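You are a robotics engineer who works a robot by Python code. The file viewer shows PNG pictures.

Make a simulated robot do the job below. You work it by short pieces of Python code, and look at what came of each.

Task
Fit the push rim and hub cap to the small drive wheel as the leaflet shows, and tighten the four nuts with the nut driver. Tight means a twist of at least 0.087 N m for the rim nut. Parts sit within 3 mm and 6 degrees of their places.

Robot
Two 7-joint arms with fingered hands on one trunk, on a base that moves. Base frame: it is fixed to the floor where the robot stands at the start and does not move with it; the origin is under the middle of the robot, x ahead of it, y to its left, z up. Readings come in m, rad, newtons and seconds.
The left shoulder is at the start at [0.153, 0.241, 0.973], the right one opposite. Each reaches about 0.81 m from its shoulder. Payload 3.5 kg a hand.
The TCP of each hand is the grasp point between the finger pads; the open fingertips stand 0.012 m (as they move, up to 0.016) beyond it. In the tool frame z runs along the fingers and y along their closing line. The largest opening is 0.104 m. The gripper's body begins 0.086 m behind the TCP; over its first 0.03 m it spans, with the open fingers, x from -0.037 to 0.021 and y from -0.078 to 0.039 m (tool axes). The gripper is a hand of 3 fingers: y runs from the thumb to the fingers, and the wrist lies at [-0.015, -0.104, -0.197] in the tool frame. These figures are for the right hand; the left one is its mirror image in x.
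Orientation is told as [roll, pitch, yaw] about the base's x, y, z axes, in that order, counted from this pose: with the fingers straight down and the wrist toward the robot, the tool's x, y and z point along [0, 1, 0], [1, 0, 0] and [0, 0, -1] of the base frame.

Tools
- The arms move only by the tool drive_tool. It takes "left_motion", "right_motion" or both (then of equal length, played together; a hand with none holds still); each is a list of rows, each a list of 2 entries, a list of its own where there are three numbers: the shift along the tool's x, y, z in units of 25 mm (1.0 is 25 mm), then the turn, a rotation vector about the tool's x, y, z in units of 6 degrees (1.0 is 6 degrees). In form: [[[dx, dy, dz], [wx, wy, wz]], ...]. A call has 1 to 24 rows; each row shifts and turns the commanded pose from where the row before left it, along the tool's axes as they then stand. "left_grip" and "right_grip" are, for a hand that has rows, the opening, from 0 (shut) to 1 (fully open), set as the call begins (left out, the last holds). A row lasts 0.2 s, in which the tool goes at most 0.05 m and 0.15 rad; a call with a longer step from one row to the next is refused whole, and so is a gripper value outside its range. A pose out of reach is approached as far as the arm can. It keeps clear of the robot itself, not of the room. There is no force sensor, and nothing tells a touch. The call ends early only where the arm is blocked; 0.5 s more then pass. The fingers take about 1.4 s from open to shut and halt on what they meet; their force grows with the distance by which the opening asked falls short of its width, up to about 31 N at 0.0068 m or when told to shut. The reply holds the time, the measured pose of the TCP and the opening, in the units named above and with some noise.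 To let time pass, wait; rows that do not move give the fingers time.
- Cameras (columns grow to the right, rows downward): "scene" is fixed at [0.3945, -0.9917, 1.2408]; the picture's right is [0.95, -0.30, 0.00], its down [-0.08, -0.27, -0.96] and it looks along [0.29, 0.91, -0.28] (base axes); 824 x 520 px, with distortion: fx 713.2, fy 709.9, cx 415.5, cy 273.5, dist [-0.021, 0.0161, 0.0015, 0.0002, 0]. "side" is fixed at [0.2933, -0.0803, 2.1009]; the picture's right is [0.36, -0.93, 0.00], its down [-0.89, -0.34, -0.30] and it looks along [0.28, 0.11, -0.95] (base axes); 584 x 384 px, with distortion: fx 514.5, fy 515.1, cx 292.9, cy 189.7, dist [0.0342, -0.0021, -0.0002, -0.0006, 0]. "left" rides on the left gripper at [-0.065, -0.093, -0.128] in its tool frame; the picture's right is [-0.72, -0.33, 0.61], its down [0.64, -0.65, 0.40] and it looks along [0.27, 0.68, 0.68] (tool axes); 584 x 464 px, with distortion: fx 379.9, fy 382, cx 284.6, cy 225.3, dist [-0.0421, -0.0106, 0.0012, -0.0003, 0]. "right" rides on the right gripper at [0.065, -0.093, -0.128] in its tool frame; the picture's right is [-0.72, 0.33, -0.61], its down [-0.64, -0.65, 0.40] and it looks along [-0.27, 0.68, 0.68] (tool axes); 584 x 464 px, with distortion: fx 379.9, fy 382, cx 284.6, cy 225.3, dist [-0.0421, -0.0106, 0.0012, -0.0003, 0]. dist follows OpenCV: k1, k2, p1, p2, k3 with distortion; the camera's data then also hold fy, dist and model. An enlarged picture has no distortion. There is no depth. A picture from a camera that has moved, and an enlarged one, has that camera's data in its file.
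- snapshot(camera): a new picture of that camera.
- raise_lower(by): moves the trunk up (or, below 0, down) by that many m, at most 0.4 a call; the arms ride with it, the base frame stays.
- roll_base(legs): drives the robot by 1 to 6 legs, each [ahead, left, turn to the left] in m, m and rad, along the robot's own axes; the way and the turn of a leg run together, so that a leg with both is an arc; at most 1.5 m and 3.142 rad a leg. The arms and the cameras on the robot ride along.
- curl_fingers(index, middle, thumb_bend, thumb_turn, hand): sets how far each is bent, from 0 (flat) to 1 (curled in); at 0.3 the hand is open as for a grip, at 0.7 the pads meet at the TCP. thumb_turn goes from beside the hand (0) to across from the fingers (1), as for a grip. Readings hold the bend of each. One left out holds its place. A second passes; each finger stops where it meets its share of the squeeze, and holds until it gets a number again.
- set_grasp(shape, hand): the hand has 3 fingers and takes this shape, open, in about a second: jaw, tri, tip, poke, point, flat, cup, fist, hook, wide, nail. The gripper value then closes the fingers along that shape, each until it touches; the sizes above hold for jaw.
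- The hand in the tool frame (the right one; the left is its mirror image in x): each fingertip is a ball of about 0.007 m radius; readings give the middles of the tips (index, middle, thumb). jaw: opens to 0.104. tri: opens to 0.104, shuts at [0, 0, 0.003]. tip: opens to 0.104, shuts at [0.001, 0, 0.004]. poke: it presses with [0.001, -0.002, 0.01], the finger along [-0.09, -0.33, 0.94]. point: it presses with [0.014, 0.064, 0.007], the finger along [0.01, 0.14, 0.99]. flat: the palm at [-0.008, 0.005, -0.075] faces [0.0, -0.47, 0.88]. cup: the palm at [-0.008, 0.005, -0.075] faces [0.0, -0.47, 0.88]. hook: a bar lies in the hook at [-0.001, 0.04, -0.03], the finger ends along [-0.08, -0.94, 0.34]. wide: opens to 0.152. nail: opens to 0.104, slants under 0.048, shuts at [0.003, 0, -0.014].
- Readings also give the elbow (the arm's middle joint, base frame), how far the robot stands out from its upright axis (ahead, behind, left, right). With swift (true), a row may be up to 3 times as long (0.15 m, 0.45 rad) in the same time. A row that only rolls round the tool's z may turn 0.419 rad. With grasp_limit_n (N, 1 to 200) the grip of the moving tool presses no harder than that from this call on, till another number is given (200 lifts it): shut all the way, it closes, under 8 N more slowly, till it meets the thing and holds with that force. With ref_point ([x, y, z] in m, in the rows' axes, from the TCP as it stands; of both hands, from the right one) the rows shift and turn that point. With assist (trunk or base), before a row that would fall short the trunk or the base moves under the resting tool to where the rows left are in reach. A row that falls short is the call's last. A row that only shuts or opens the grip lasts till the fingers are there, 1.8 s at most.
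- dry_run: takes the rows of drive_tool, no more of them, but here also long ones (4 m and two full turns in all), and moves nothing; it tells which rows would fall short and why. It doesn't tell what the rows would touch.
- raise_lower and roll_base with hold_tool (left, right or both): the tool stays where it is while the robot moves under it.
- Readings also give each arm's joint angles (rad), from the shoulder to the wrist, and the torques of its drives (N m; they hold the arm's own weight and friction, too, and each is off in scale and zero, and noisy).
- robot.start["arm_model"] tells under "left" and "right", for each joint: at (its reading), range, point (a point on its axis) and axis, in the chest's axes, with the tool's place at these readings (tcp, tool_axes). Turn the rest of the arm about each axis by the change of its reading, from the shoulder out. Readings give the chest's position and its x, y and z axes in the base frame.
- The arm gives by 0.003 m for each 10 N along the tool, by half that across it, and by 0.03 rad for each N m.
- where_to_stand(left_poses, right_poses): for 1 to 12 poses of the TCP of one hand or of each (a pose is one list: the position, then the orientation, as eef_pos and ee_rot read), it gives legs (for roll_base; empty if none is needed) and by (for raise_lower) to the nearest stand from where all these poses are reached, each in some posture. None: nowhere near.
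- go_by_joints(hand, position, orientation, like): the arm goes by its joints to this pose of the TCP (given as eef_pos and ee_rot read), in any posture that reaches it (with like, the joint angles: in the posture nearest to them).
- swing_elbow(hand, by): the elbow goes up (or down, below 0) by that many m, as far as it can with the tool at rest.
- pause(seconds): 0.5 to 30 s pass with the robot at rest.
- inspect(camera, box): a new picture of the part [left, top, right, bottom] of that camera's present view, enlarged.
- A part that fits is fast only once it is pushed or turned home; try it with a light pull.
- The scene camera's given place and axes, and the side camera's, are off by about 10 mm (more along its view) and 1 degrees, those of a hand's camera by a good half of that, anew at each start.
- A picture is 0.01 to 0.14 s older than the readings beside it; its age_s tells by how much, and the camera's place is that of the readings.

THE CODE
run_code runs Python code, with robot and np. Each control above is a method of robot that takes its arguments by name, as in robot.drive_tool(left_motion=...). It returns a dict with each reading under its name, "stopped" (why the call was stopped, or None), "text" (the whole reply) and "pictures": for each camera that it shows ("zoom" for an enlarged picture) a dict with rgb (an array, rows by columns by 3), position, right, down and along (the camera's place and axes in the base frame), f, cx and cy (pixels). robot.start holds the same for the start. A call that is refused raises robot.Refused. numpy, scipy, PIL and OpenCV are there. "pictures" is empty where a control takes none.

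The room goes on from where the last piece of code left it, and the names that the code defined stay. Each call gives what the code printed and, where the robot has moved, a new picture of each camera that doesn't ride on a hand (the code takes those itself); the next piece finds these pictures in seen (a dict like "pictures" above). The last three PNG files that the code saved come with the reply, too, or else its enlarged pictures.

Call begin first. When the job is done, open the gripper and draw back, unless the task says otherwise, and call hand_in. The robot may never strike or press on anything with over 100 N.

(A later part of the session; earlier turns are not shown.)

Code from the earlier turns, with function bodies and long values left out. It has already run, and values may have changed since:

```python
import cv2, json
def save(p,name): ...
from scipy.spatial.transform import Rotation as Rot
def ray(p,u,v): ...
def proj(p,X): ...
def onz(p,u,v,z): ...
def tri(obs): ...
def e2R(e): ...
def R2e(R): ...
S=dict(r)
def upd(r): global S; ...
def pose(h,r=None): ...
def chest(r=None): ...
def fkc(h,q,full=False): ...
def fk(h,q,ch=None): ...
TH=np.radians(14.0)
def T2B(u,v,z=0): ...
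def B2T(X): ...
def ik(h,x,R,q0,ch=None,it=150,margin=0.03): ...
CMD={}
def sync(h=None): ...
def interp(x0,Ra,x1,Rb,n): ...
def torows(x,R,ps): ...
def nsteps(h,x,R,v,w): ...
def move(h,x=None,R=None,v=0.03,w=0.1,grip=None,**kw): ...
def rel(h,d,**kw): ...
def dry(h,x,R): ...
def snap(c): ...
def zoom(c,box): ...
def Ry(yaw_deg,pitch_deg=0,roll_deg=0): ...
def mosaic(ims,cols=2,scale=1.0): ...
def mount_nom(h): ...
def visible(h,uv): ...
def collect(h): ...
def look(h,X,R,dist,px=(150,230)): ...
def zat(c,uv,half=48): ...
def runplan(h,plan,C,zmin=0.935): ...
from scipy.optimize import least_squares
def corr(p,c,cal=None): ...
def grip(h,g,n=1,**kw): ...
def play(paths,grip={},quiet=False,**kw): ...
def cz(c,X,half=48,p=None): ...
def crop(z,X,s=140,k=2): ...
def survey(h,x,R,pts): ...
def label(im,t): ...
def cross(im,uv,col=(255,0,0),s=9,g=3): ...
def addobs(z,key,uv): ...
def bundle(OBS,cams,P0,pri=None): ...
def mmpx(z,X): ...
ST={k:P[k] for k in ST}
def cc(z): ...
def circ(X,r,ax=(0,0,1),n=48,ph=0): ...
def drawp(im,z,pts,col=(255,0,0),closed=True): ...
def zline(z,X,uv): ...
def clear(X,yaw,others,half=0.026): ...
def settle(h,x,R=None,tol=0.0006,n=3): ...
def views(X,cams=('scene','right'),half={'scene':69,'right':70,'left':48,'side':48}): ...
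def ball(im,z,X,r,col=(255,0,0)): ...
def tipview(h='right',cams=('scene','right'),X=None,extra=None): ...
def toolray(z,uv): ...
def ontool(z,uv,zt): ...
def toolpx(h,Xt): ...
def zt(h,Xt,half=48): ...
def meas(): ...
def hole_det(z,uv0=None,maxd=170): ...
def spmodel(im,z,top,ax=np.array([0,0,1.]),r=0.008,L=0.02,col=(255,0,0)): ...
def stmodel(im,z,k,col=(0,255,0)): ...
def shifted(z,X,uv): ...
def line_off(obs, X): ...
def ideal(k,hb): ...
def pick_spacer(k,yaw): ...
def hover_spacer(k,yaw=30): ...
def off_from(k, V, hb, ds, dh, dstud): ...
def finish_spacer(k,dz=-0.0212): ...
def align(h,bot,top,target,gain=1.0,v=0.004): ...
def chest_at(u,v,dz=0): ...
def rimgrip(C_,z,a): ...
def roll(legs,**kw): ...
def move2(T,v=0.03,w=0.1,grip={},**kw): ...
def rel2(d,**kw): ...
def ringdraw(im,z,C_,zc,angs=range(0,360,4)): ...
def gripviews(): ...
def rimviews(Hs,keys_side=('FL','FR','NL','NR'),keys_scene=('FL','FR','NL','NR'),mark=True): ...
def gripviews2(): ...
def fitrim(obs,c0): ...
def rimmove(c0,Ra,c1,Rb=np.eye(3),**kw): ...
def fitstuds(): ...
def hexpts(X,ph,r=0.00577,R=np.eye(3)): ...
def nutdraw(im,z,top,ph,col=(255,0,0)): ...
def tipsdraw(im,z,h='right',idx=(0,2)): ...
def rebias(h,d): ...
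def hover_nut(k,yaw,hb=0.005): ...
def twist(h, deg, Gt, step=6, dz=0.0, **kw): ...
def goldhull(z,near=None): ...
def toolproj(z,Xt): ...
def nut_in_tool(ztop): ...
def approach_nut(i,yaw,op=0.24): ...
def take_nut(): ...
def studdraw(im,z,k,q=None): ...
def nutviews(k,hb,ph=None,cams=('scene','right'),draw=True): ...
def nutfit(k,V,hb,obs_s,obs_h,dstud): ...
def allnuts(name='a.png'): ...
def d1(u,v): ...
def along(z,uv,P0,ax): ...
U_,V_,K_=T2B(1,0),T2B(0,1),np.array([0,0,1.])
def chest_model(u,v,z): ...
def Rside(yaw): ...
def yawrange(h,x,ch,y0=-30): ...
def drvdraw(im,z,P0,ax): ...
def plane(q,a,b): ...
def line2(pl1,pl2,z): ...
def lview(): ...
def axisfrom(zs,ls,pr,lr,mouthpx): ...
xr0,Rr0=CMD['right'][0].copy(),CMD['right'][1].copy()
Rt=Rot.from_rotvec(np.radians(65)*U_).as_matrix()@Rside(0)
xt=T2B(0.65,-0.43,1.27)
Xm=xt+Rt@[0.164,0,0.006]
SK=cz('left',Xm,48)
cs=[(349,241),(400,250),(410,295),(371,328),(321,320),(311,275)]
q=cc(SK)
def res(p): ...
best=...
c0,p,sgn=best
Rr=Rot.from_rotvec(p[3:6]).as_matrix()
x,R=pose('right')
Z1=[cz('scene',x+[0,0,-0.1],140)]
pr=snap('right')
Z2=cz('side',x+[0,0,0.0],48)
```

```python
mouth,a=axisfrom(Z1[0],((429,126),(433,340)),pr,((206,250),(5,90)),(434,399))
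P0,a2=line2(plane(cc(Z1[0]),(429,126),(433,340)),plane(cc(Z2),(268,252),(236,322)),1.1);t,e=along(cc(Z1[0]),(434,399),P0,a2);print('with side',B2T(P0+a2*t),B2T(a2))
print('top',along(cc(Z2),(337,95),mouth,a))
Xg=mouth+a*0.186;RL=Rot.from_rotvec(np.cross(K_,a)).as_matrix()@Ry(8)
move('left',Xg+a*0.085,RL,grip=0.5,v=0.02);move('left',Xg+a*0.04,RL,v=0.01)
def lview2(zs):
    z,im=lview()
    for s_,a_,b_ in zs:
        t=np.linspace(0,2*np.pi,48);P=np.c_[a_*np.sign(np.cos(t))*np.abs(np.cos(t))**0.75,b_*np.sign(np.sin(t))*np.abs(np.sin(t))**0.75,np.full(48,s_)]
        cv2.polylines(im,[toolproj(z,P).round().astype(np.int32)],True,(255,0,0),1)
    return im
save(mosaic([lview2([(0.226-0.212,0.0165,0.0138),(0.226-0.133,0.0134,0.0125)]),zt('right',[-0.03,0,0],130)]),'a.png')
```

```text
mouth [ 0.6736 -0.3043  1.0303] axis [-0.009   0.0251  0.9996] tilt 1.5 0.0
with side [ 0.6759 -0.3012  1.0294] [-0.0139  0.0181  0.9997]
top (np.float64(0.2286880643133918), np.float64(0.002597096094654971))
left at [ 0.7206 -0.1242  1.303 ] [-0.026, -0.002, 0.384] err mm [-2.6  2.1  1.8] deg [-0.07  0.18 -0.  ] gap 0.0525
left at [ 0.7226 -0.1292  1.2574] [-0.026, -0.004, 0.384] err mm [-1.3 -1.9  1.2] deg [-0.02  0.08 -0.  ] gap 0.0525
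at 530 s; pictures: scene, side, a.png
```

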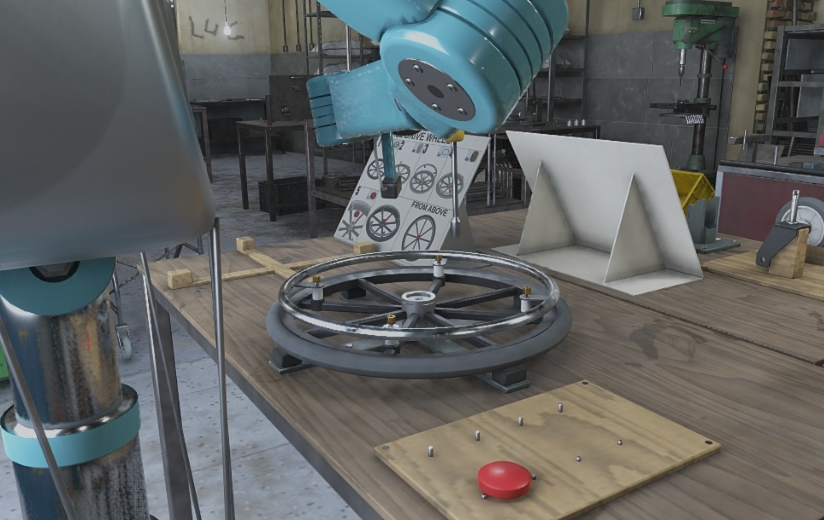

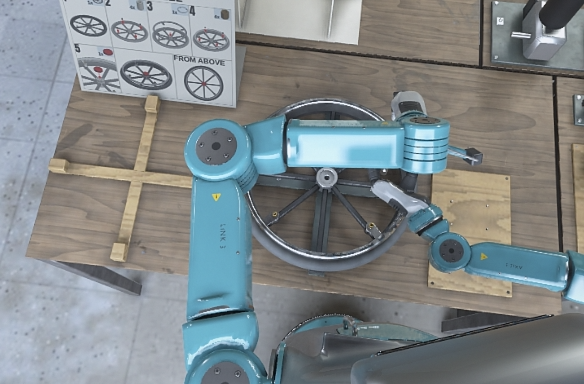

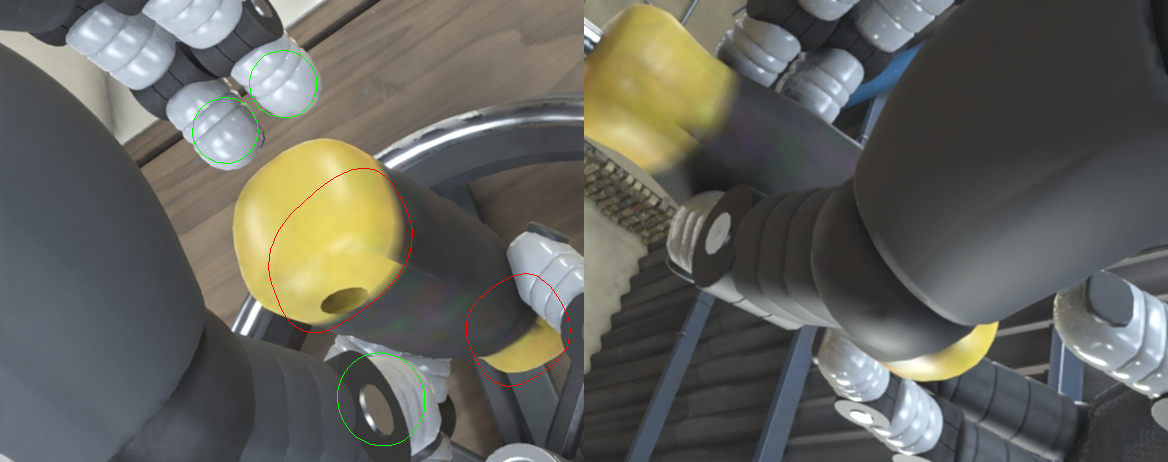

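```python
move('left',Xg+RL@[-0.0005,0.001,0],RL,v=0.006,grip=0.45)
im0=lview2([(0.186-0.212,0.0165,0.0138),(0.186-0.133,0.0134,0.0125)])
grip('left',0.0,grasp_limit_n=4);upd(robot.pause(seconds=0.5));print(S['left_finger_gap'],S['left_fingertips'],S['right_fingertips'])
save(mosaic([im0,lview2([(0.186-0.212,0.0165,0.0138),(0.186-0.133,0.0134,0.0125)])]),'a.png');save(zt('right',[-0.02,0,0],150),'b.png')
```

```text
left at [ 0.725  -0.1288  1.2166] [-0.028, -0.001, 0.382] err mm [-0.6 -0.5  0.4] deg [-0.19  0.19 -0.12] gap 0.0467
0.023 [[-0.0089, 0.0176, 0.0049], [0.0076, 0.0213, 0.0039], [-0.0012, -0.0213, 0.0031]] [[0.0075, 0.015, 0.0035], [-0.0095, 0.0179, 0.0045], [0.0, -0.0208, 0.0028]]
at 533 s; pictures: scene, side, a.png, b.png
```

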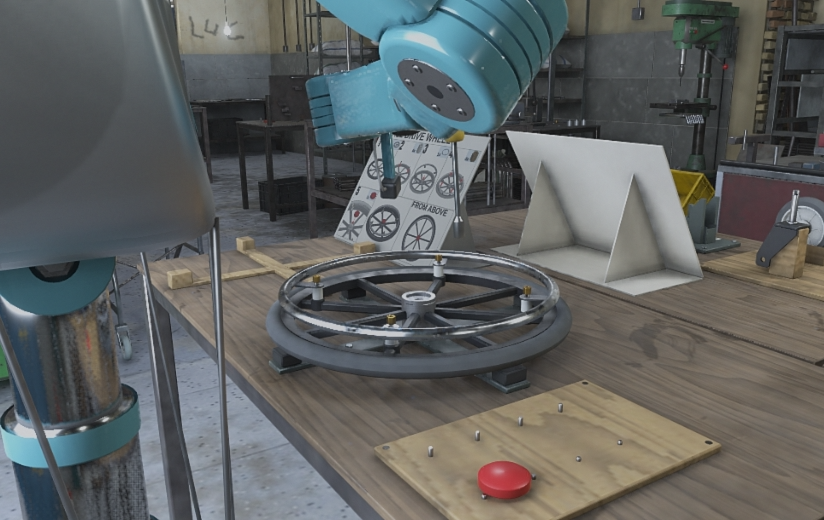

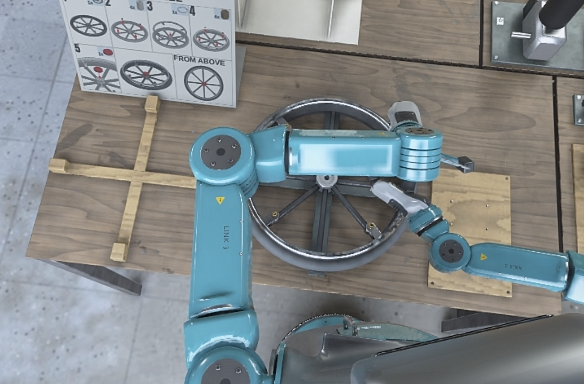

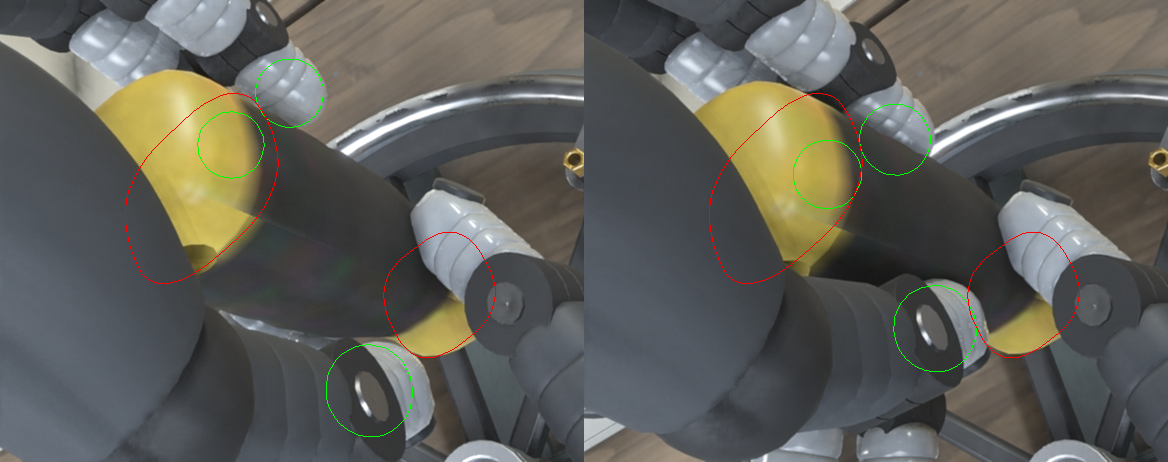

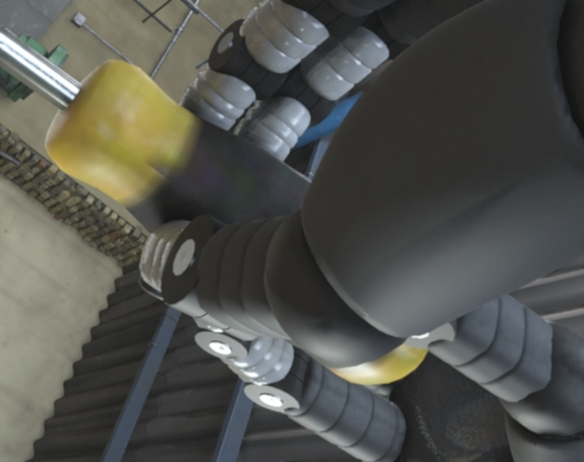

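```python
def probe(yaw,dx,dy=0.0):
    grip('left',0.42);R=Rot.from_rotvec(np.cross(K_,a)).as_matrix()@Ry(yaw)
    move('left',Xg+RL@[-0.0005+dx,0.001+dy,0],R,quiet=True,v=0.003,w=0.05)
    grip('left',0.0,grasp_limit_n=3);upd(robot.pause(seconds=0.5));print(yaw,dx,S['left_finger_gap'],(np.array(S['left_fingertips'])*1e3).round(1).tolist(),S['right_finger_gap'])
probe(8,0.0035);probe(0,0.0035);probe(0,0);probe(-8,0.002)
save(mosaic([lview2([(0.186-0.212,0.0165,0.0138)]),zt('right',[-0.02,0,0],150)]),'a.png')
```

```text
8 0.0035 0.0246 [[-8.1, 20.7, 4.2], [8.0, 20.6, 4.3], [-0.1, -20.1, 3.2]] 0.0212
0 0.0035 0.0266 [[-9.4, 20.3, 3.1], [8.8, 18.7, 3.6], [-0.3, -19.3, 2.3]] 0.0212
0 0 0.0247 [[-8.5, 20.1, 3.4], [8.9, 20.8, 4.2], [-0.1, -19.7, 2.8]] 0.0212
-8 0.002 0.0277 [[-8.0, 23.5, 4.2], [7.8, 22.5, 4.3], [0.2, -17.4, 2.8]] 0.0212
at 550 s; pictures: scene, side, a.png
```

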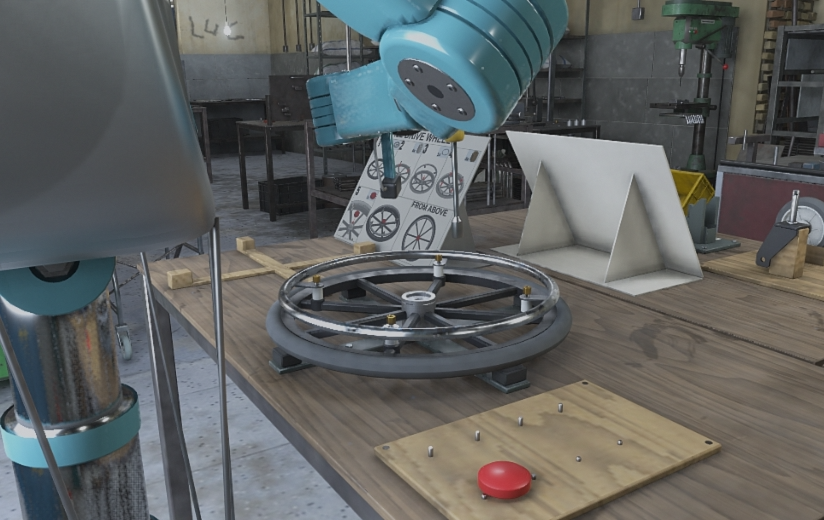

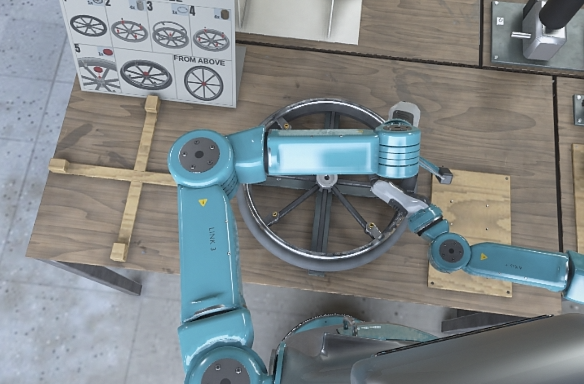

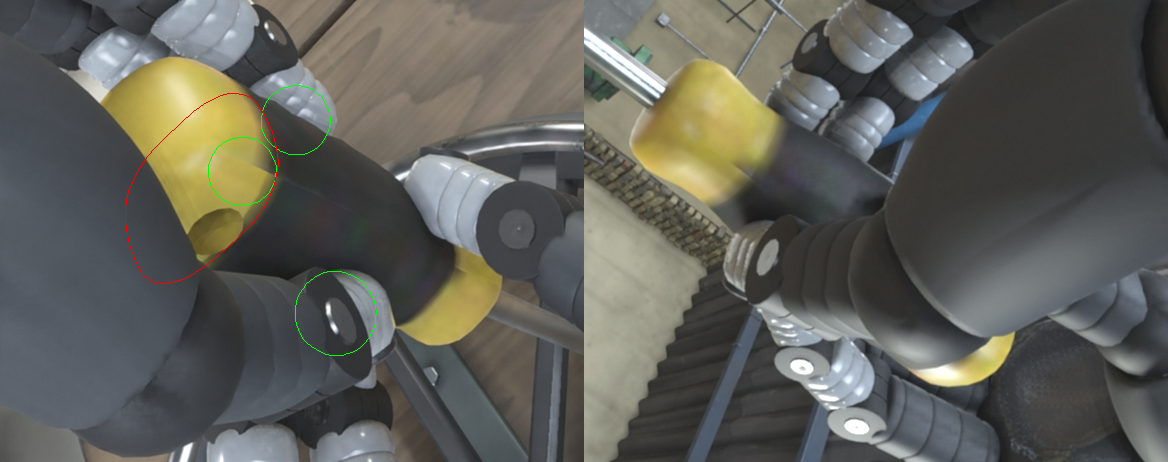

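```python
probe(16,0.003);probe(24,0.003);probe(32,0.003);probe(16,0.005)
save(mosaic([lview2([(0.186-0.212,0.0165,0.0138)]),zt('right',[-0.02,0,0],150)]),'a.png')
```

```text
16 0.003 0.0251 [[-9.2, 22.4, 4.4], [8.3, 22.2, 3.7], [-0.1, -17.3, 2.9]] 0.0211
24 0.003 0.0272 [[-9.2, 21.4, 3.7], [8.2, 21.8, 4.2], [0.1, -19.6, 3.5]] 0.0211
32 0.003 0.027 [[-8.7, 21.4, 4.2], [9.0, 21.0, 3.4], [0.5, -19.0, 3.1]] 0.0211
16 0.005 0.027 [[-9.3, 22.3, 4.7], [8.8, 20.4, 4.0], [-0.1, -18.9, 2.0]] 0.0219
at 570 s; pictures: scene, side, a.png
```

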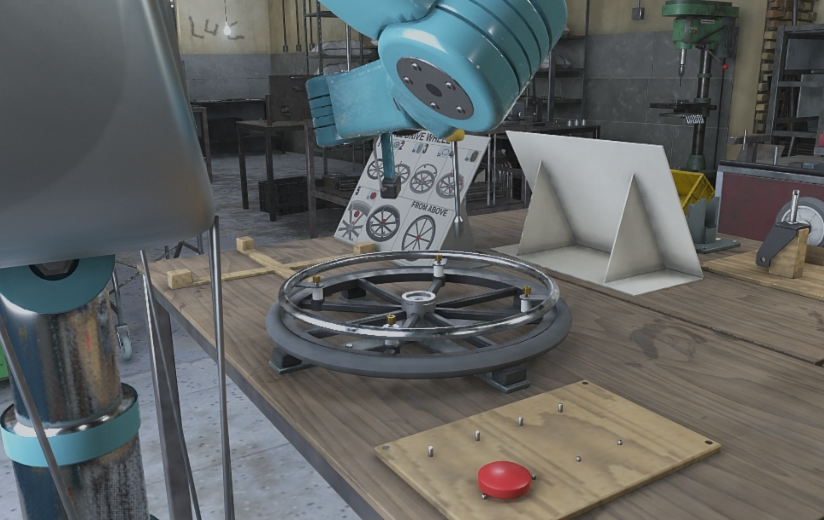

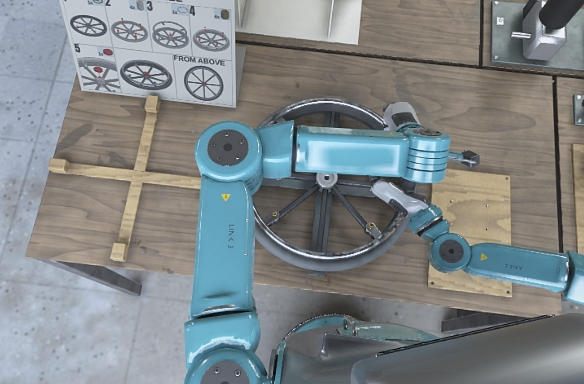

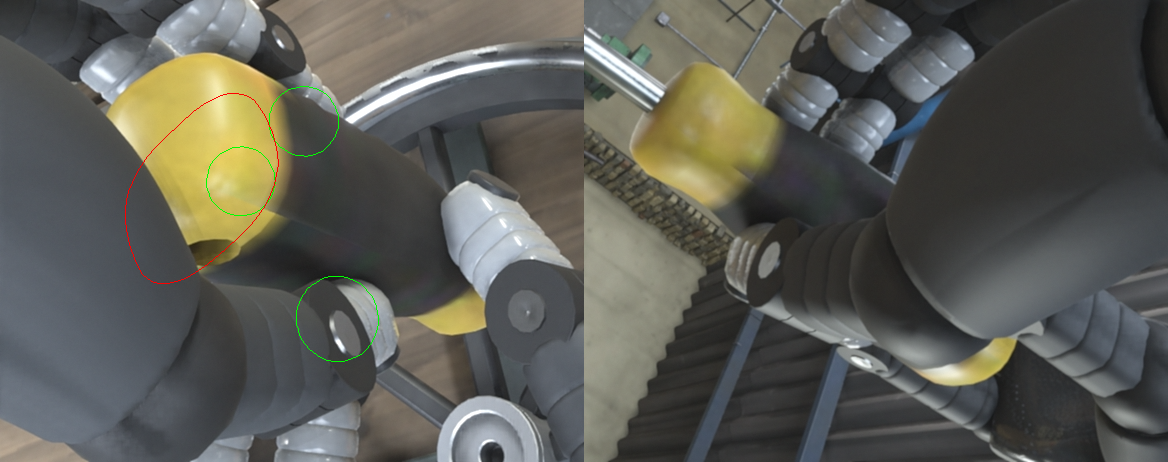

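```python
probe(8,0.003,0.0012)
grip('left',0.0,n=3,grasp_limit_n=14);print(S['left_finger_gap'],S['left_fingertips'])
HO={h:(CMD[h][0].copy(),CMD[h][1].copy()) for h in CMD}
def lshaft(): return zt('left',[0,0,0.15],60)
L0=lshaft();i0=lview2([])
grip('right',0.45)
for i in range(3):
    upd(robot.pause(seconds=3.0));print(S['left_finger_gap'],S['left_fingertips'])
    if i==0:L1=lshaft()
L2=lshaft();save(mosaic([L0,L1,L2],3,0.7),'a.png');save(mosaic([i0,lview2([])]),'b.png')
```

```text
8 0.003 0.0252 [[-8.7, 18.9, 3.9], [8.1, 20.5, 3.6], [0.1, -20.6, 3.5]] 0.0219
0.0232 [[-0.0087, 0.0189, 0.0039], [0.0088, 0.0198, 0.0037], [-0.0002, -0.0189, 0.003]]
0.0229 [[-0.0089, 0.0184, 0.0045], [0.0086, 0.0192, 0.0037], [-0.0002, -0.0189, 0.003]]
0.0226 [[-0.0089, 0.0184, 0.0045], [0.0086, 0.0192, 0.0037], [-0.0002, -0.0189, 0.003]]
0.0226 [[-0.0089, 0.0184, 0.0045], [0.0086, 0.0192, 0.0037], [-0.0002, -0.0189, 0.003]]
at 585 s; pictures: scene, side, a.png, b.png
```

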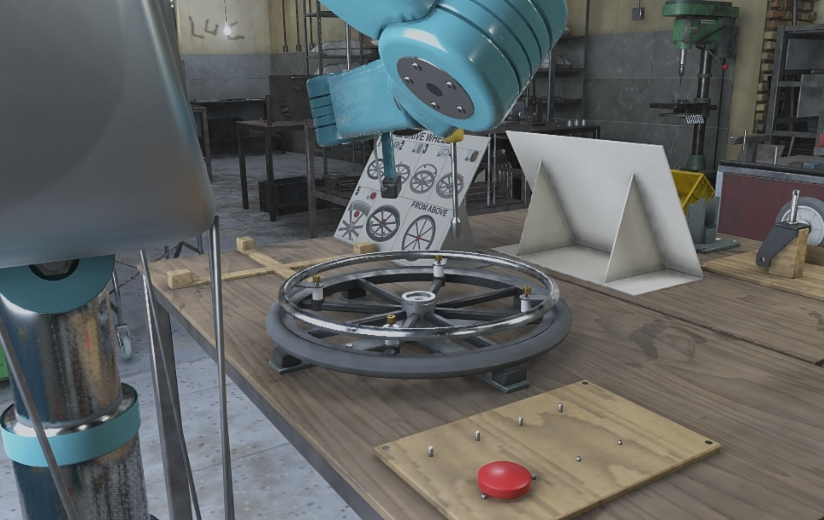

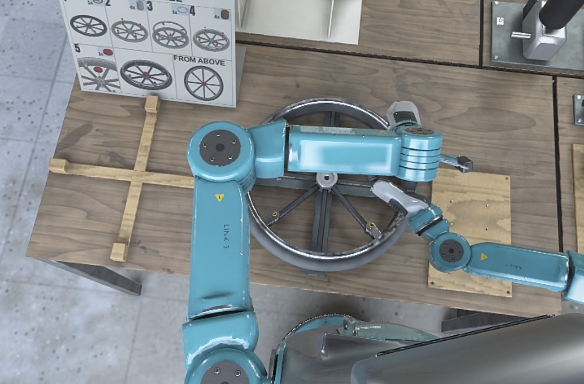

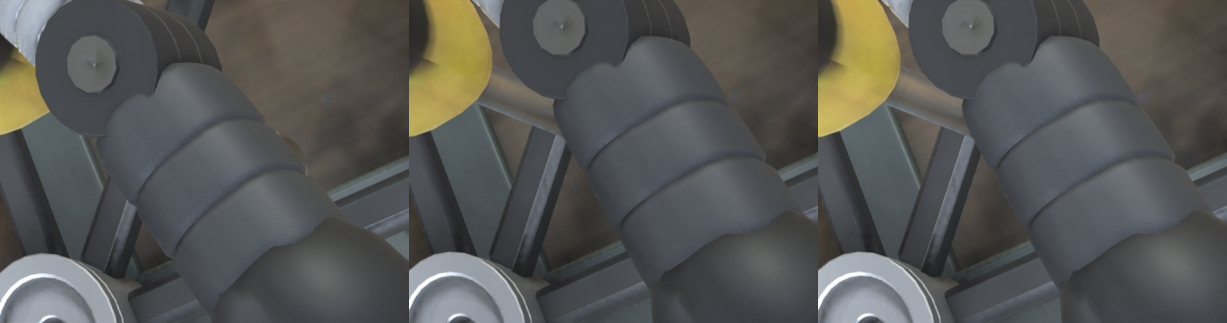

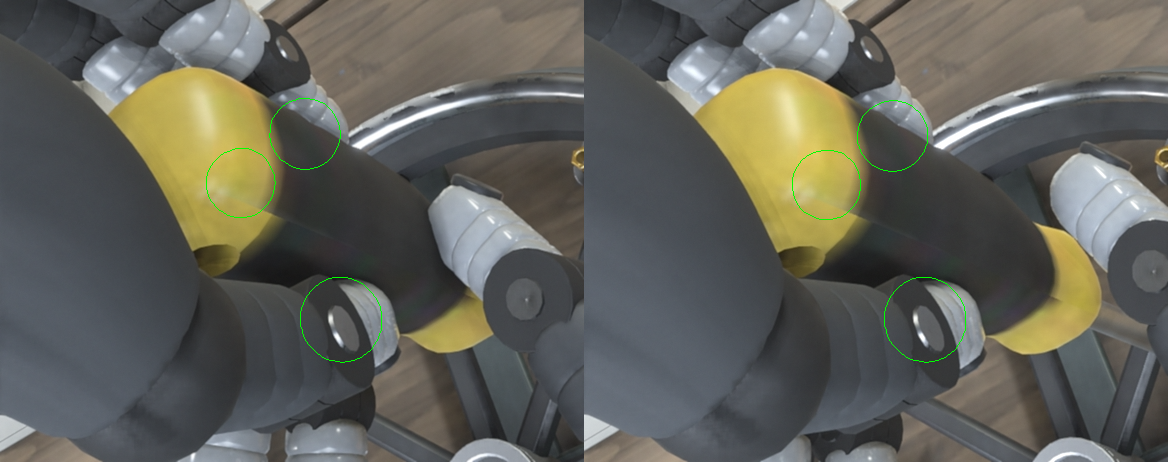

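```python
grip('right',0.6);rel('right',T2B(-0.06,-0.005),v=0.012,quiet=True)
move('right',T2B(0.62,-0.52,1.19),Rside(0),v=0.02,quiet=True)
REF0=lview2([]);LS0=lshaft()
move('left',T2B(0.62,-0.07,1.22),Ry(8),v=0.012);print(S['left_finger_gap'],S['left_fingertips'])
q0=[0.9,1.0,-1.0,1.5,1.9,-1.0,-1.0]
def obsposes(k,opts):
    for yw,pt,ds,px in opts:
        R=Ry(yw,pt);x=look('right',ST[k],R,ds,px);q,e=ik('right',x,R,q0);cam=x+R@mount_nom('right')[0];d=B2T(ST[k]-cam)
        print((yw,pt,ds,px),B2T(x),round(e,4),q.round(2),'az',np.degrees(np.arctan2(d[1],d[0])).round(0),'el',np.degrees(np.arcsin(-d[2]/np.linalg.norm(d))).round(0),'tcp dist',np.linalg.norm((x-ST[k])[:2]).round(3))
obsposes('NL',[(110,-10,0.36,(150,150)),(120,-10,0.36,(150,150)),(110,0,0.36,(200,80)),(120,0,0.38,(200,80)),(100,-20,0.36,(100,200)),(110,-20,0.36,(100,200))])
save(mosaic([REF0,lview2([]),LS0,lshaft()],2,0.8),'a.png')
```

```text
left at [0.6155 0.0815 1.2202] [0.002, 0.003, 0.386] err mm [-3.  -0.6  0.2] deg [0.04 0.2  0.12] gap 0.0226
0.0226 [[-0.0089, 0.0184, 0.0045], [0.0086, 0.0192, 0.0037], [-0.0002, -0.0189, 0.003]]
(110, -10, 0.36, (150, 150)) [ 0.7293 -0.1873  1.0466] 0.087 [ 1.14 -0.37 -1.09  0.06  1.77 -1.23 -1.78] az 118.0 el 39.0 tcp dist 0.192
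(120, -10, 0.36, (150, 150)) [ 0.7474 -0.1591  1.0466] 0.1292 [ 1.15 -0.37 -1.14  0.06  1.78 -1.32 -1.85] az 128.0 el 39.0 tcp dist 0.192
(110, 0, 0.36, (200, 80)) [ 0.7454 -0.2109  1.0186] 0.098 [ 1.12 -0.37 -1.19  0.06  1.68 -1.19 -1.73] az 119.0 el 37.0 tcp dist 0.219
(120, 0, 0.38, (200, 80)) [ 0.7773 -0.1919  1.0307] 0.1274 [ 1.13 -0.2  -1.33  0.47  1.76 -1.19 -1.63] az 129.0 el 37.0 tcp dist 0.234
(100, -20, 0.36, (100, 200)) [ 0.7062 -0.1958  1.0659] 0.038 [ 1.12 -0.32 -0.95  0.06  1.86 -1.18 -1.8 ] az 108.0 el 39.0 tcp dist 0.18
(110, -20, 0.36, (100, 200)) [ 0.7261 -0.1715  1.0659] 0.089 [ 1.13 -0.35 -1.01  0.06  1.87 -1.28 -1.85] az 118.0 el 39.0 tcp dist 0.18
at 594 s; pictures: scene, side, a.png
```

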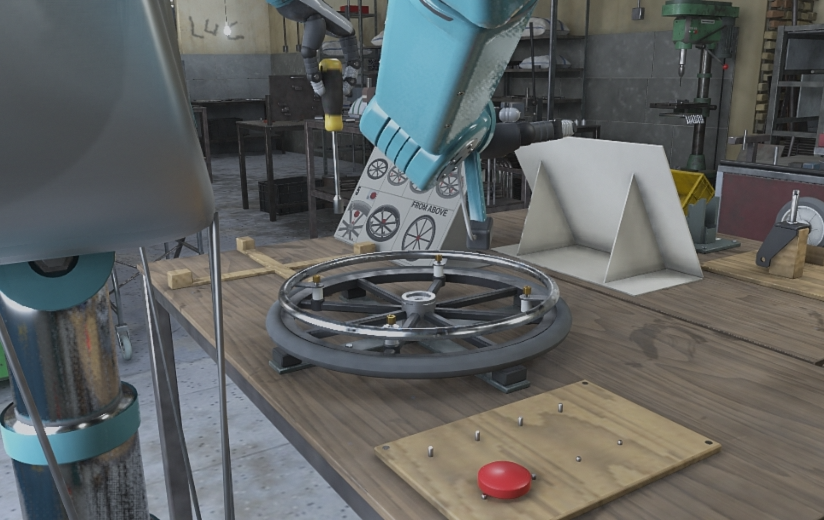

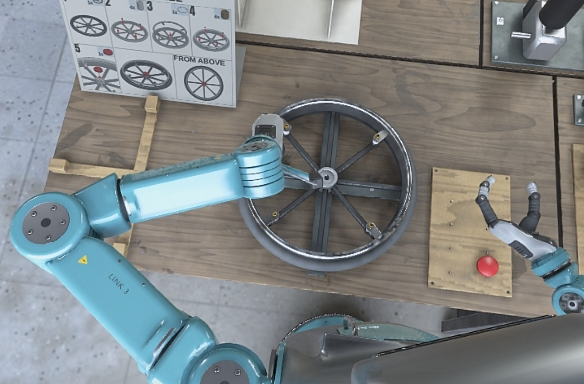

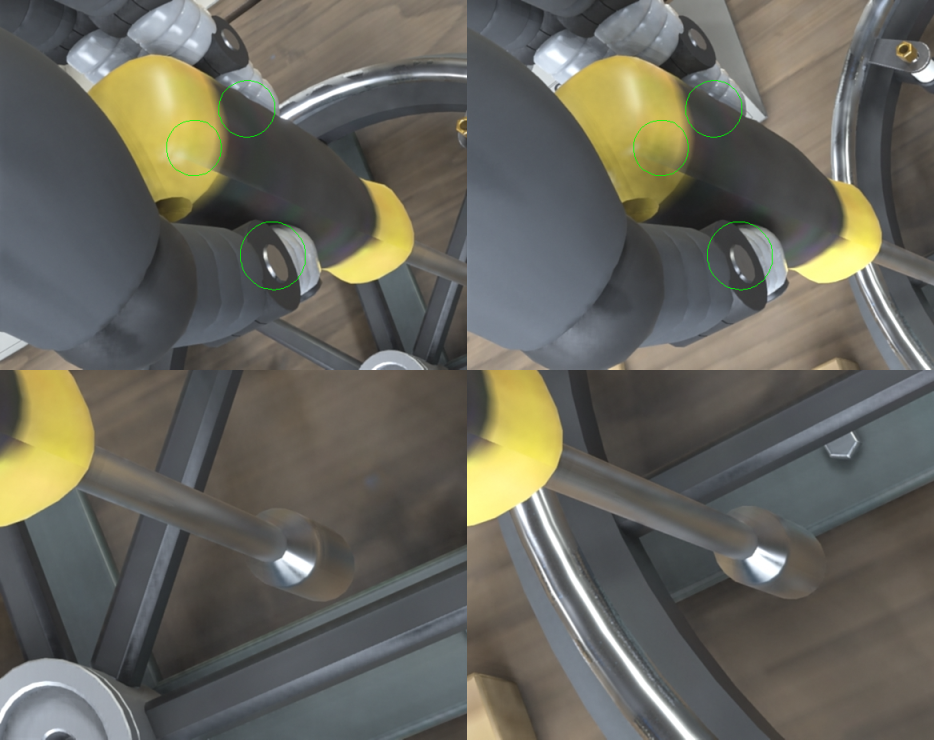

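```python
x=T2B(0.64,-0.66,1.40);R=Ry(20,0);q,e=ik('right',x,R,[1.3,1.2,-1.2,1.8,1.3,-1.2,0.2]);print(q.round(2),e)
move('right',T2B(0.62,-0.60,1.33),Rside(0),v=0.02,quiet=True)
r=upd(robot.go_by_joints(hand='right',position=x.tolist(),orientation=R2e(R).tolist(),like=q.tolist()));print(r['stopped'],S['right_joint angles']);CMD['right']=(x,R)
from scipy.ndimage import map_coordinates
from scipy.optimize import minimize
RS=0.0072
def sil(q,m,a,smax=0.12,arc=True):
    # silhouette sample points and 2D normals of socket and shaft
    P=[];Q=[];W=[];o=q['position']
    n=np.cross(a,m-o);n/=np.linalg.norm(n);f=np.cross(n,a);f*=np.sign(f@(o-m))
    for s0,s1,r,N,w in[(0.002,0.022,RS,30,1.0),(0.031,smax,0.00295,60,0.6)]:
        if s1<=s0:continue
        for s in np.linspace(s0,s1,N):
            for sg in(1,-1): P.append(m+a*s+sg*n*r);Q.append(P[-1]+sg*n*0.001);W.append(w)
    for sg in(1,-1):
        for t in np.linspace(0.1,0.9,8):
            P.append(m+a*(0.0236+0.0045*t)+sg*n*(RS+(0.003-RS)*t));Q.append(P[-1]+(sg*n+a)*0.001);W.append(1.5)
    if arc:
        for t in np.linspace(-1.1,1.1,24): P.append(m+(np.cos(t)*f+np.sin(t)*n)*(RS-0.0004));Q.append(P[-1]-a*0.001);W.append(1.0)
    p=proj(q,P);d=proj(q,Q)-p;return p,d/np.linalg.norm(d,axis=1)[:,None],np.array(W)
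def grads(z,sg=1.0):
    g=np.sqrt(cv2.GaussianBlur(z['rgb'].astype(np.float32),(0,0),sg)+4);return cv2.Sobel(g,cv2.CV_32F,1,0),cv2.Sobel(g,cv2.CV_32F,0,1)
def escore(G,p,n,W):
    c=[p[...,1].ravel(),p[...,0].ravel()];v=0
    for ch in range(3):
        v=v+np.abs(map_coordinates(G[0][...,ch],c,order=1).reshape(p.shape[:-1])*n[...,0]+map_coordinates(G[1][...,ch],c,order=1).reshape(p.shape[:-1])*n[...,1])
    return (np.minimum(v/3,3.0)*W).sum(-1)/W.sum()
def find_drv(z,m0,a0,rng=(0.008,0.006),smax=0.10,tilts=(0,)):
    q=cc(z);G=grads(z);d=m0-q['position'];n=np.cross(d,K_);n/=np.linalg.norm(n);best=None;s=mmpx(z,m0)*1e-3
    for tl in tilts:
        p,N,W=sil(q,m0,a0+n*np.radians(tl),smax);p0=proj(q,m0);ex=(proj(q,m0+n*1e-3)-p0)*1e3;ez=(proj(q,m0+K_*1e-3)-p0)*1e3
        A,B=np.meshgrid(np.arange(-rng[0],rng[0],s),np.arange(-rng[1],rng[1],s));sh=A.ravel()[:,None]*ex+B.ravel()[:,None]*ez
        sc=escore(G,p[None]+sh[:,None],N[None],W);i=sc.argmax()
        if best is None or sc[i]>best[0]:best=(sc[i],A.ravel()[i]*1e3,B.ravel()[i]*1e3,tl)
    f=lambda v:-escore(G,*sil(q,m0+(n*v[0]+K_*v[1])*1e-3,a0+n*np.radians(v[2]),smax))
    r=minimize(f,best[1:],method='Nelder-Mead',options=dict(initial_simplex=np.array(best[1:])+np.r_[np.zeros((1,3)),np.diag([0.2,0.2,0.2])],xatol=0.01,fatol=1e-3))
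    v=r.x;m=m0+(n*v[0]+K_*v[1])*1e-3;a=a0+n*np.radians(v[2]);im=z['rgb'].copy()
    for pp in sil(q,m,a,smax)[0][::2]:
        if 0<=pp[1]<im.shape[0]-1 and 0<=pp[0]<im.shape[1]-1: im[int(round(pp[1])),int(round(pp[0]))]=(255,0,0)
    return dict(lat=v[0],dz=v[1],tilt=v[2],score=-r.fun,n=n,m=m,a=a,im=im)
MT=np.array([0,0,0.186]);AT=np.array([0,0,-1.])
ims=[];CALD=[]
xc=np.r_[ST['NL'][:2],0.97+0.186]
move('left',xc,Ry(8),v=0.012,quiet=True)
for yw in(80,20,-40,-100,-160):
    cur=np.degrees(R2e(CMD['left'][1])[2]-TH);twist('left',(cur-yw+180)%360-180,[0,0,0],step=7)
    x,R=CMD['left'];m0=x+R@MT;z=cz('scene',m0+[0,0,0.04],69);f=find_drv(z,m0,K_,(0.014,0.008),0.08,(-4,-2,0,2,4));ims.append(f['im'][:,300:520])
    CALD.append((yw,f,pose('left'),(x.copy(),R.copy())));print(yw,{k:round(float(f[k]),2) for k in('lat','dz','tilt','score')},S['left_joint angles'])
save(mosaic(ims,5),'a.png')
```

```text
[ 1.54  1.25 -1.02  1.88  1.54 -1.43  0.27] 6.278136048726517e-06
None [1.412, 1.239, -0.892, 1.892, 1.501, -1.459, 0.272]
left at [0.5763 0.0715 1.1584] [0.0, 0.005, 1.649] err mm [-0.9 -0.3  2.4] deg [-0.29 -0.02  0.48] gap 0.023
80 {'lat': -3.65, 'dz': -0.11, 'tilt': 1.43, 'score': 2.71} [1.395, 0.693, -1.703, 2.047, 1.091, -2.016, 2.752]
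left at [0.5749 0.0698 1.1574] [0.0, 0.0, 0.593] err mm [-2.3 -2.   1.4] deg [ 0.    0.   -0.02] gap 0.0225
20 {'lat': -2.92, 'dz': -3.64, 'tilt': 0.28, 'score': 2.62} [1.578, 1.007, -1.993, 2.37, 0.618, -1.452, 1.895]
left at [0.5747 0.0703 1.1579] [-0.006, -0.003, -0.457] err mm [-2.5 -1.5  1.9] deg [-0.38 -0.   -0.18] gap 0.0225
-40 {'lat': -2.99, 'dz': -2.81, 'tilt': -0.02, 'score': 2.58} [1.765, 1.262, -2.176, 2.197, 1.07, -0.576, 0.45]
left at [0.575  0.0701 1.1573] [0.0, -0.008, -1.499] err mm [-2.2 -1.7  1.3] deg [-0.46 -0.03  0.11] gap 0.0226
-100 {'lat': 1.27, 'dz': -3.27, 'tilt': -0.45, 'score': 2.65} [1.581, 1.072, -1.92, 1.747, 2.192, -0.99, -1.374]
left at [0.5747 0.0706 1.1551] [0.002, -0.005, -2.547] err mm [-2.5 -1.2 -0.9] deg [-0.26  0.17  0.07] gap 0.0236
-160 {'lat': -3.04, 'dz': -4.02, 'tilt': -0.14, 'score': 2.57} [1.574, 0.733, -1.899, 1.457, 2.164, -1.583, -2.166]
at 615 s; pictures: scene, side, a.png
```

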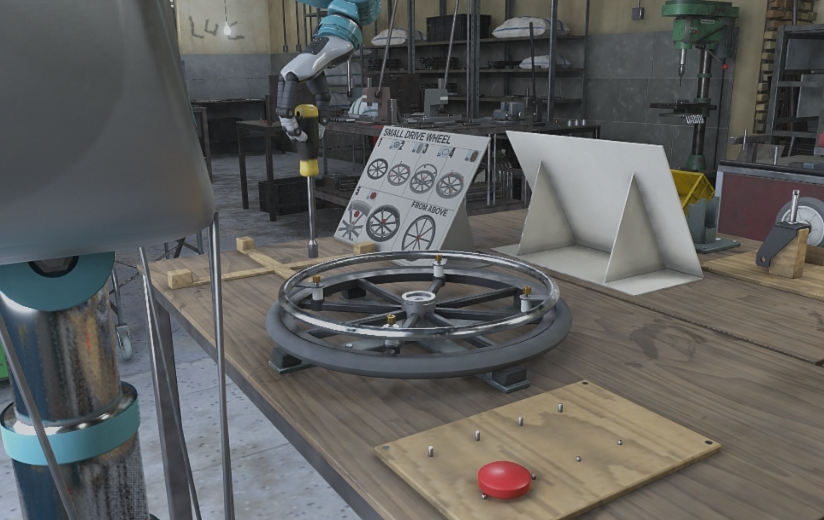

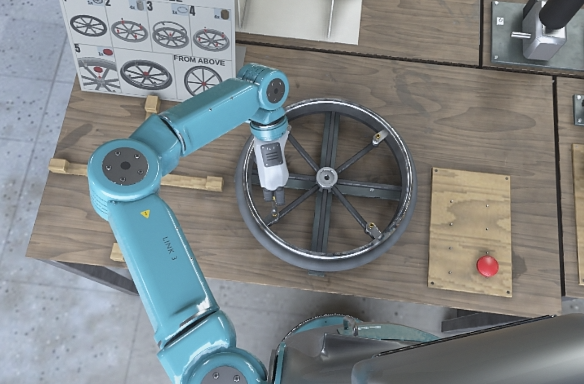

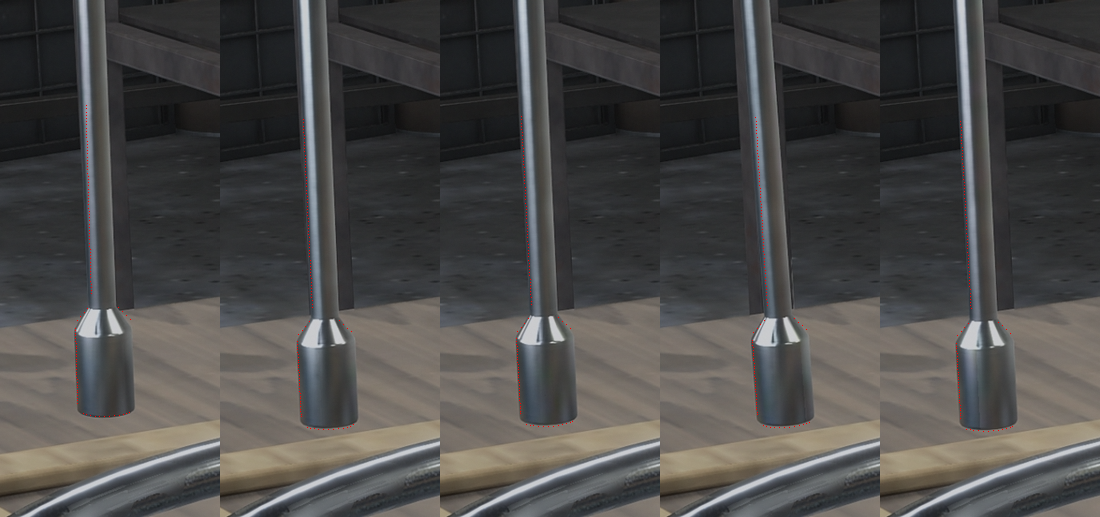

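```python
A=[];b=[]
for yw,f,(x,R),(xc_,Rc2) in CALD:
    n=f['n'];print(yw,'lat vs reading',round(n@(f['m']-x-R@MT)*1e3,2),'vs cmd',round(n@(f['m']-xc_-Rc2@MT)*1e3,2),'dz vs reading',round((f['m']-x-R@MT)[2]*1e3,2))
    A.append(np.r_[(n@R)[:2],1]);b.append(n@(f['m']-x-R@MT))
A=np.array(A);b=np.array(b)*1e3;s=np.linalg.lstsq(A,b,rcond=None)[0];print(s,A@s-b)
save(mosaic([REF0,lview2([]),LS0,lshaft()],2,0.8),'a.png');print(S['left_fingertips'])
```

```text
80 lat vs reading -3.07 vs cmd -3.65 dz vs reading -2.51
20 lat vs reading -1.02 vs cmd -2.92 dz vs reading -5.04
-40 lat vs reading -1.03 vs cmd -2.99 dz vs reading -4.71
-100 lat vs reading 2.76 vs cmd 1.27 dz vs reading -4.58
-160 lat vs reading -0.4 vs cmd -3.04 dz vs reading -3.12
[ 2.1173  0.6148 -0.79  ] [ 0.0811 -0.7912  1.4277 -1.3478  0.6302]
[[-0.0068, 0.018, 0.0047], [0.0087, 0.0191, 0.004], [0.0011, -0.0205, 0.0025]]
at 615 s; pictures: a.png
```

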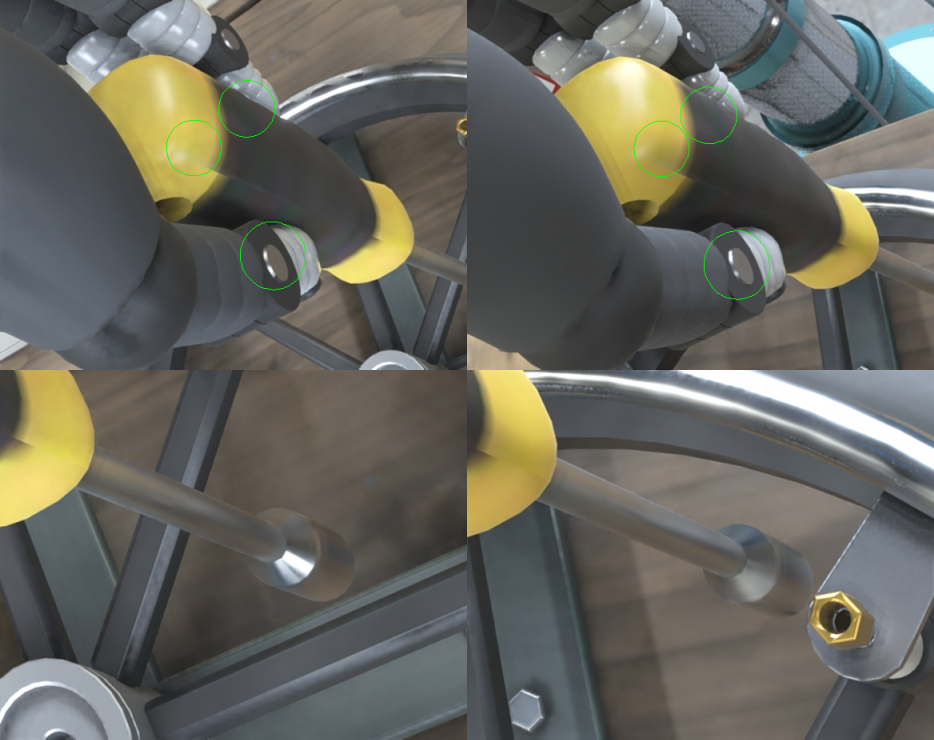

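```python
NT={k:ST[k]+[0,0,0.0078] for k in ST}
ZN=[crop(cz('side',NT[k],48),NT[k],60,5) for k in('NL','FL','FR','NR')]
ZL=crop(cz('left',NT['NL'],48),NT['NL'],150,2)
save(mosaic([label(z,k) for z,k in zip(ZN,('NL','FL','FR','NR'))]+[ZL],5),'a.png')
```

```text
at 615 s; pictures: a.png
```

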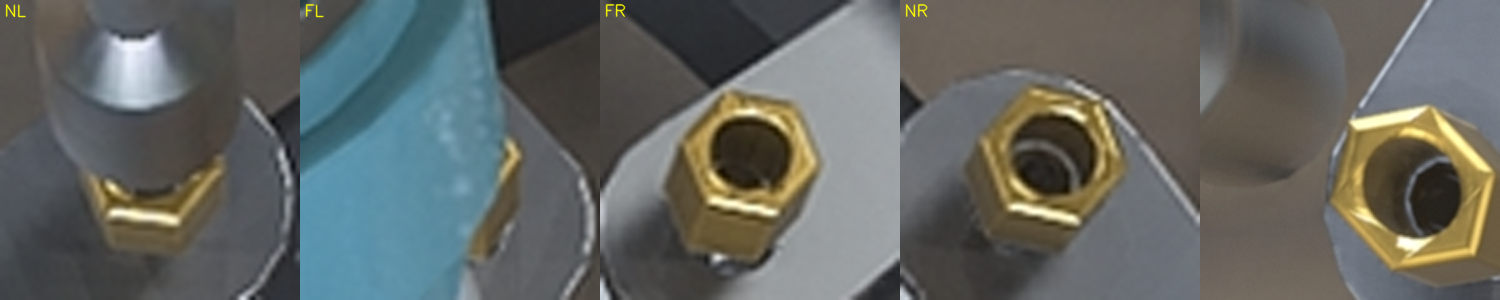

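```python
def phase(z,cs,zt_):
    W=np.array([onz(cc(z),*uv,zt_) for uv in cs]);c0=W.mean(0);an=np.arctan2(*(W-c0)[:,1::-1].T)
    return (np.degrees(np.angle(np.exp(6j*an).mean())/6-TH))%60,np.linalg.norm(W-c0,axis=1).mean(),c0
PH={}
for k,z,cs in[('NL',ZL,[(152,120),(228,104),(291,173),(278,253),(197,268),(132,202)]),('FR',ZN[2],[(122,94),(190,100),(220,163),(179,218),(110,208),(83,148)]),('NR',ZN[3],[(131,88),(201,99),(227,167),(180,224),(108,212),(84,143)])]:
    p,r_,c0=phase(z,cs,0.9362);PH[k]=p;print(k,p,r_,(c0-NT[k])*1e3)
rebias('left',[-0.002,-0.0014,0.001])
YAW={'left':-160.0}
def toyaw(y,Gt=None,**kw):
    r=twist('left',YAW['left']-y,MT if Gt is None else Gt,**kw);YAW['left']=y;return r
MT=np.array([0.002,0.0005,0.1895])
y0=(PH['NL']+6.8)%60;print(y0)
```

```text
NL 30.74035490212514 0.00572878594580195 [ 2.1197  4.1856 -0.0774]
FR 29.367802602292475 0.005787198805480336 [-0.1109 -0.0576 -0.351 ]
NR 25.800501598932 0.005678771833733092 [-0.0214 -0.1772 -0.6946]
37.54035490212514
at 615 s; pictures: none, as the robot has not moved
```

```python
toyaw(-142.5,step=5,quiet=True)
x,R=CMD['left'];move('left',NT['NL']+[0,0,0.006]-R@MT,R,v=0.006)
def locate(cams=('scene','side'),m0=None,show='a.png',k=None):
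    x,R=CMD['left'];m0=x+R@MT if m0 is None else m0;top=x+R@np.array([0.001,0.001,0.004]);a0=(top-m0)/np.linalg.norm(top-m0)
    Zs=[cz(c_,m0+[0,0,0.02],69 if c_=='scene' else 48) for c_ in cams]
    fs=[find_drv(z,m0,a0,(0.008,0.006),0.06) for z in Zs]
    A=[];b=[]
    for z,f in zip(Zs,fs):
        o=cc(z)['position'];d=f['m']-o;d/=np.linalg.norm(d);P=np.eye(3)-np.outer(d,d);A.append(P);b.append(P@f['m'])
    m=np.linalg.solve(sum(A),sum(b));Gs=[grads(z) for z in Zs]
    def f_(v):
        mm=m+v*1e-3;a=(top-mm)/np.linalg.norm(top-mm);return -sum(escore(G,*sil(cc(z),mm,a,0.05)) for G,z in zip(Gs,Zs))
    r=minimize(f_,np.zeros(3),method='Nelder-Mead',options=dict(initial_simplex=np.r_[np.zeros((1,3)),np.eye(3)*0.3],xatol=0.02,fatol=1e-3));m=m+r.x*1e-3
    a=(top-m)/np.linalg.norm(top-m)
    if show:
        ims=[]
        for z in Zs:
            zc=crop(z,m+[0,0,0.006],200 if z['cam']=='scene' else 150,2 if z['cam']=='scene' else 3);im=zc['rgb'].copy()
            for pp in sil(cc(zc),m,a,0.05)[0]:
                if 0<=pp[1]<im.shape[0]-2 and 0<=pp[0]<im.shape[1]-2: cv2.circle(im,(int(round(pp[0])),int(round(pp[1]))),1,(255,0,0),-1)
            ims.append(im)
        save(mosaic(ims,len(ims)),show)
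    return m,[round(float(f['score']),2) for f in fs],-r.fun
m,sc,s2=locate();print((m-NT['NL'])*1e3,sc,s2)
```

```text
left at [0.5762 0.074  1.1323] [-0.002, -0.001, -2.246] err mm [0.3 0.6 0.5] deg [ 0.03  0.13 -0.19] gap 0.0236
[-3.4283  1.6926  4.1248] [2.52, 1.28] 3.1146480041513787
at 617 s; pictures: scene, side, a.png
```

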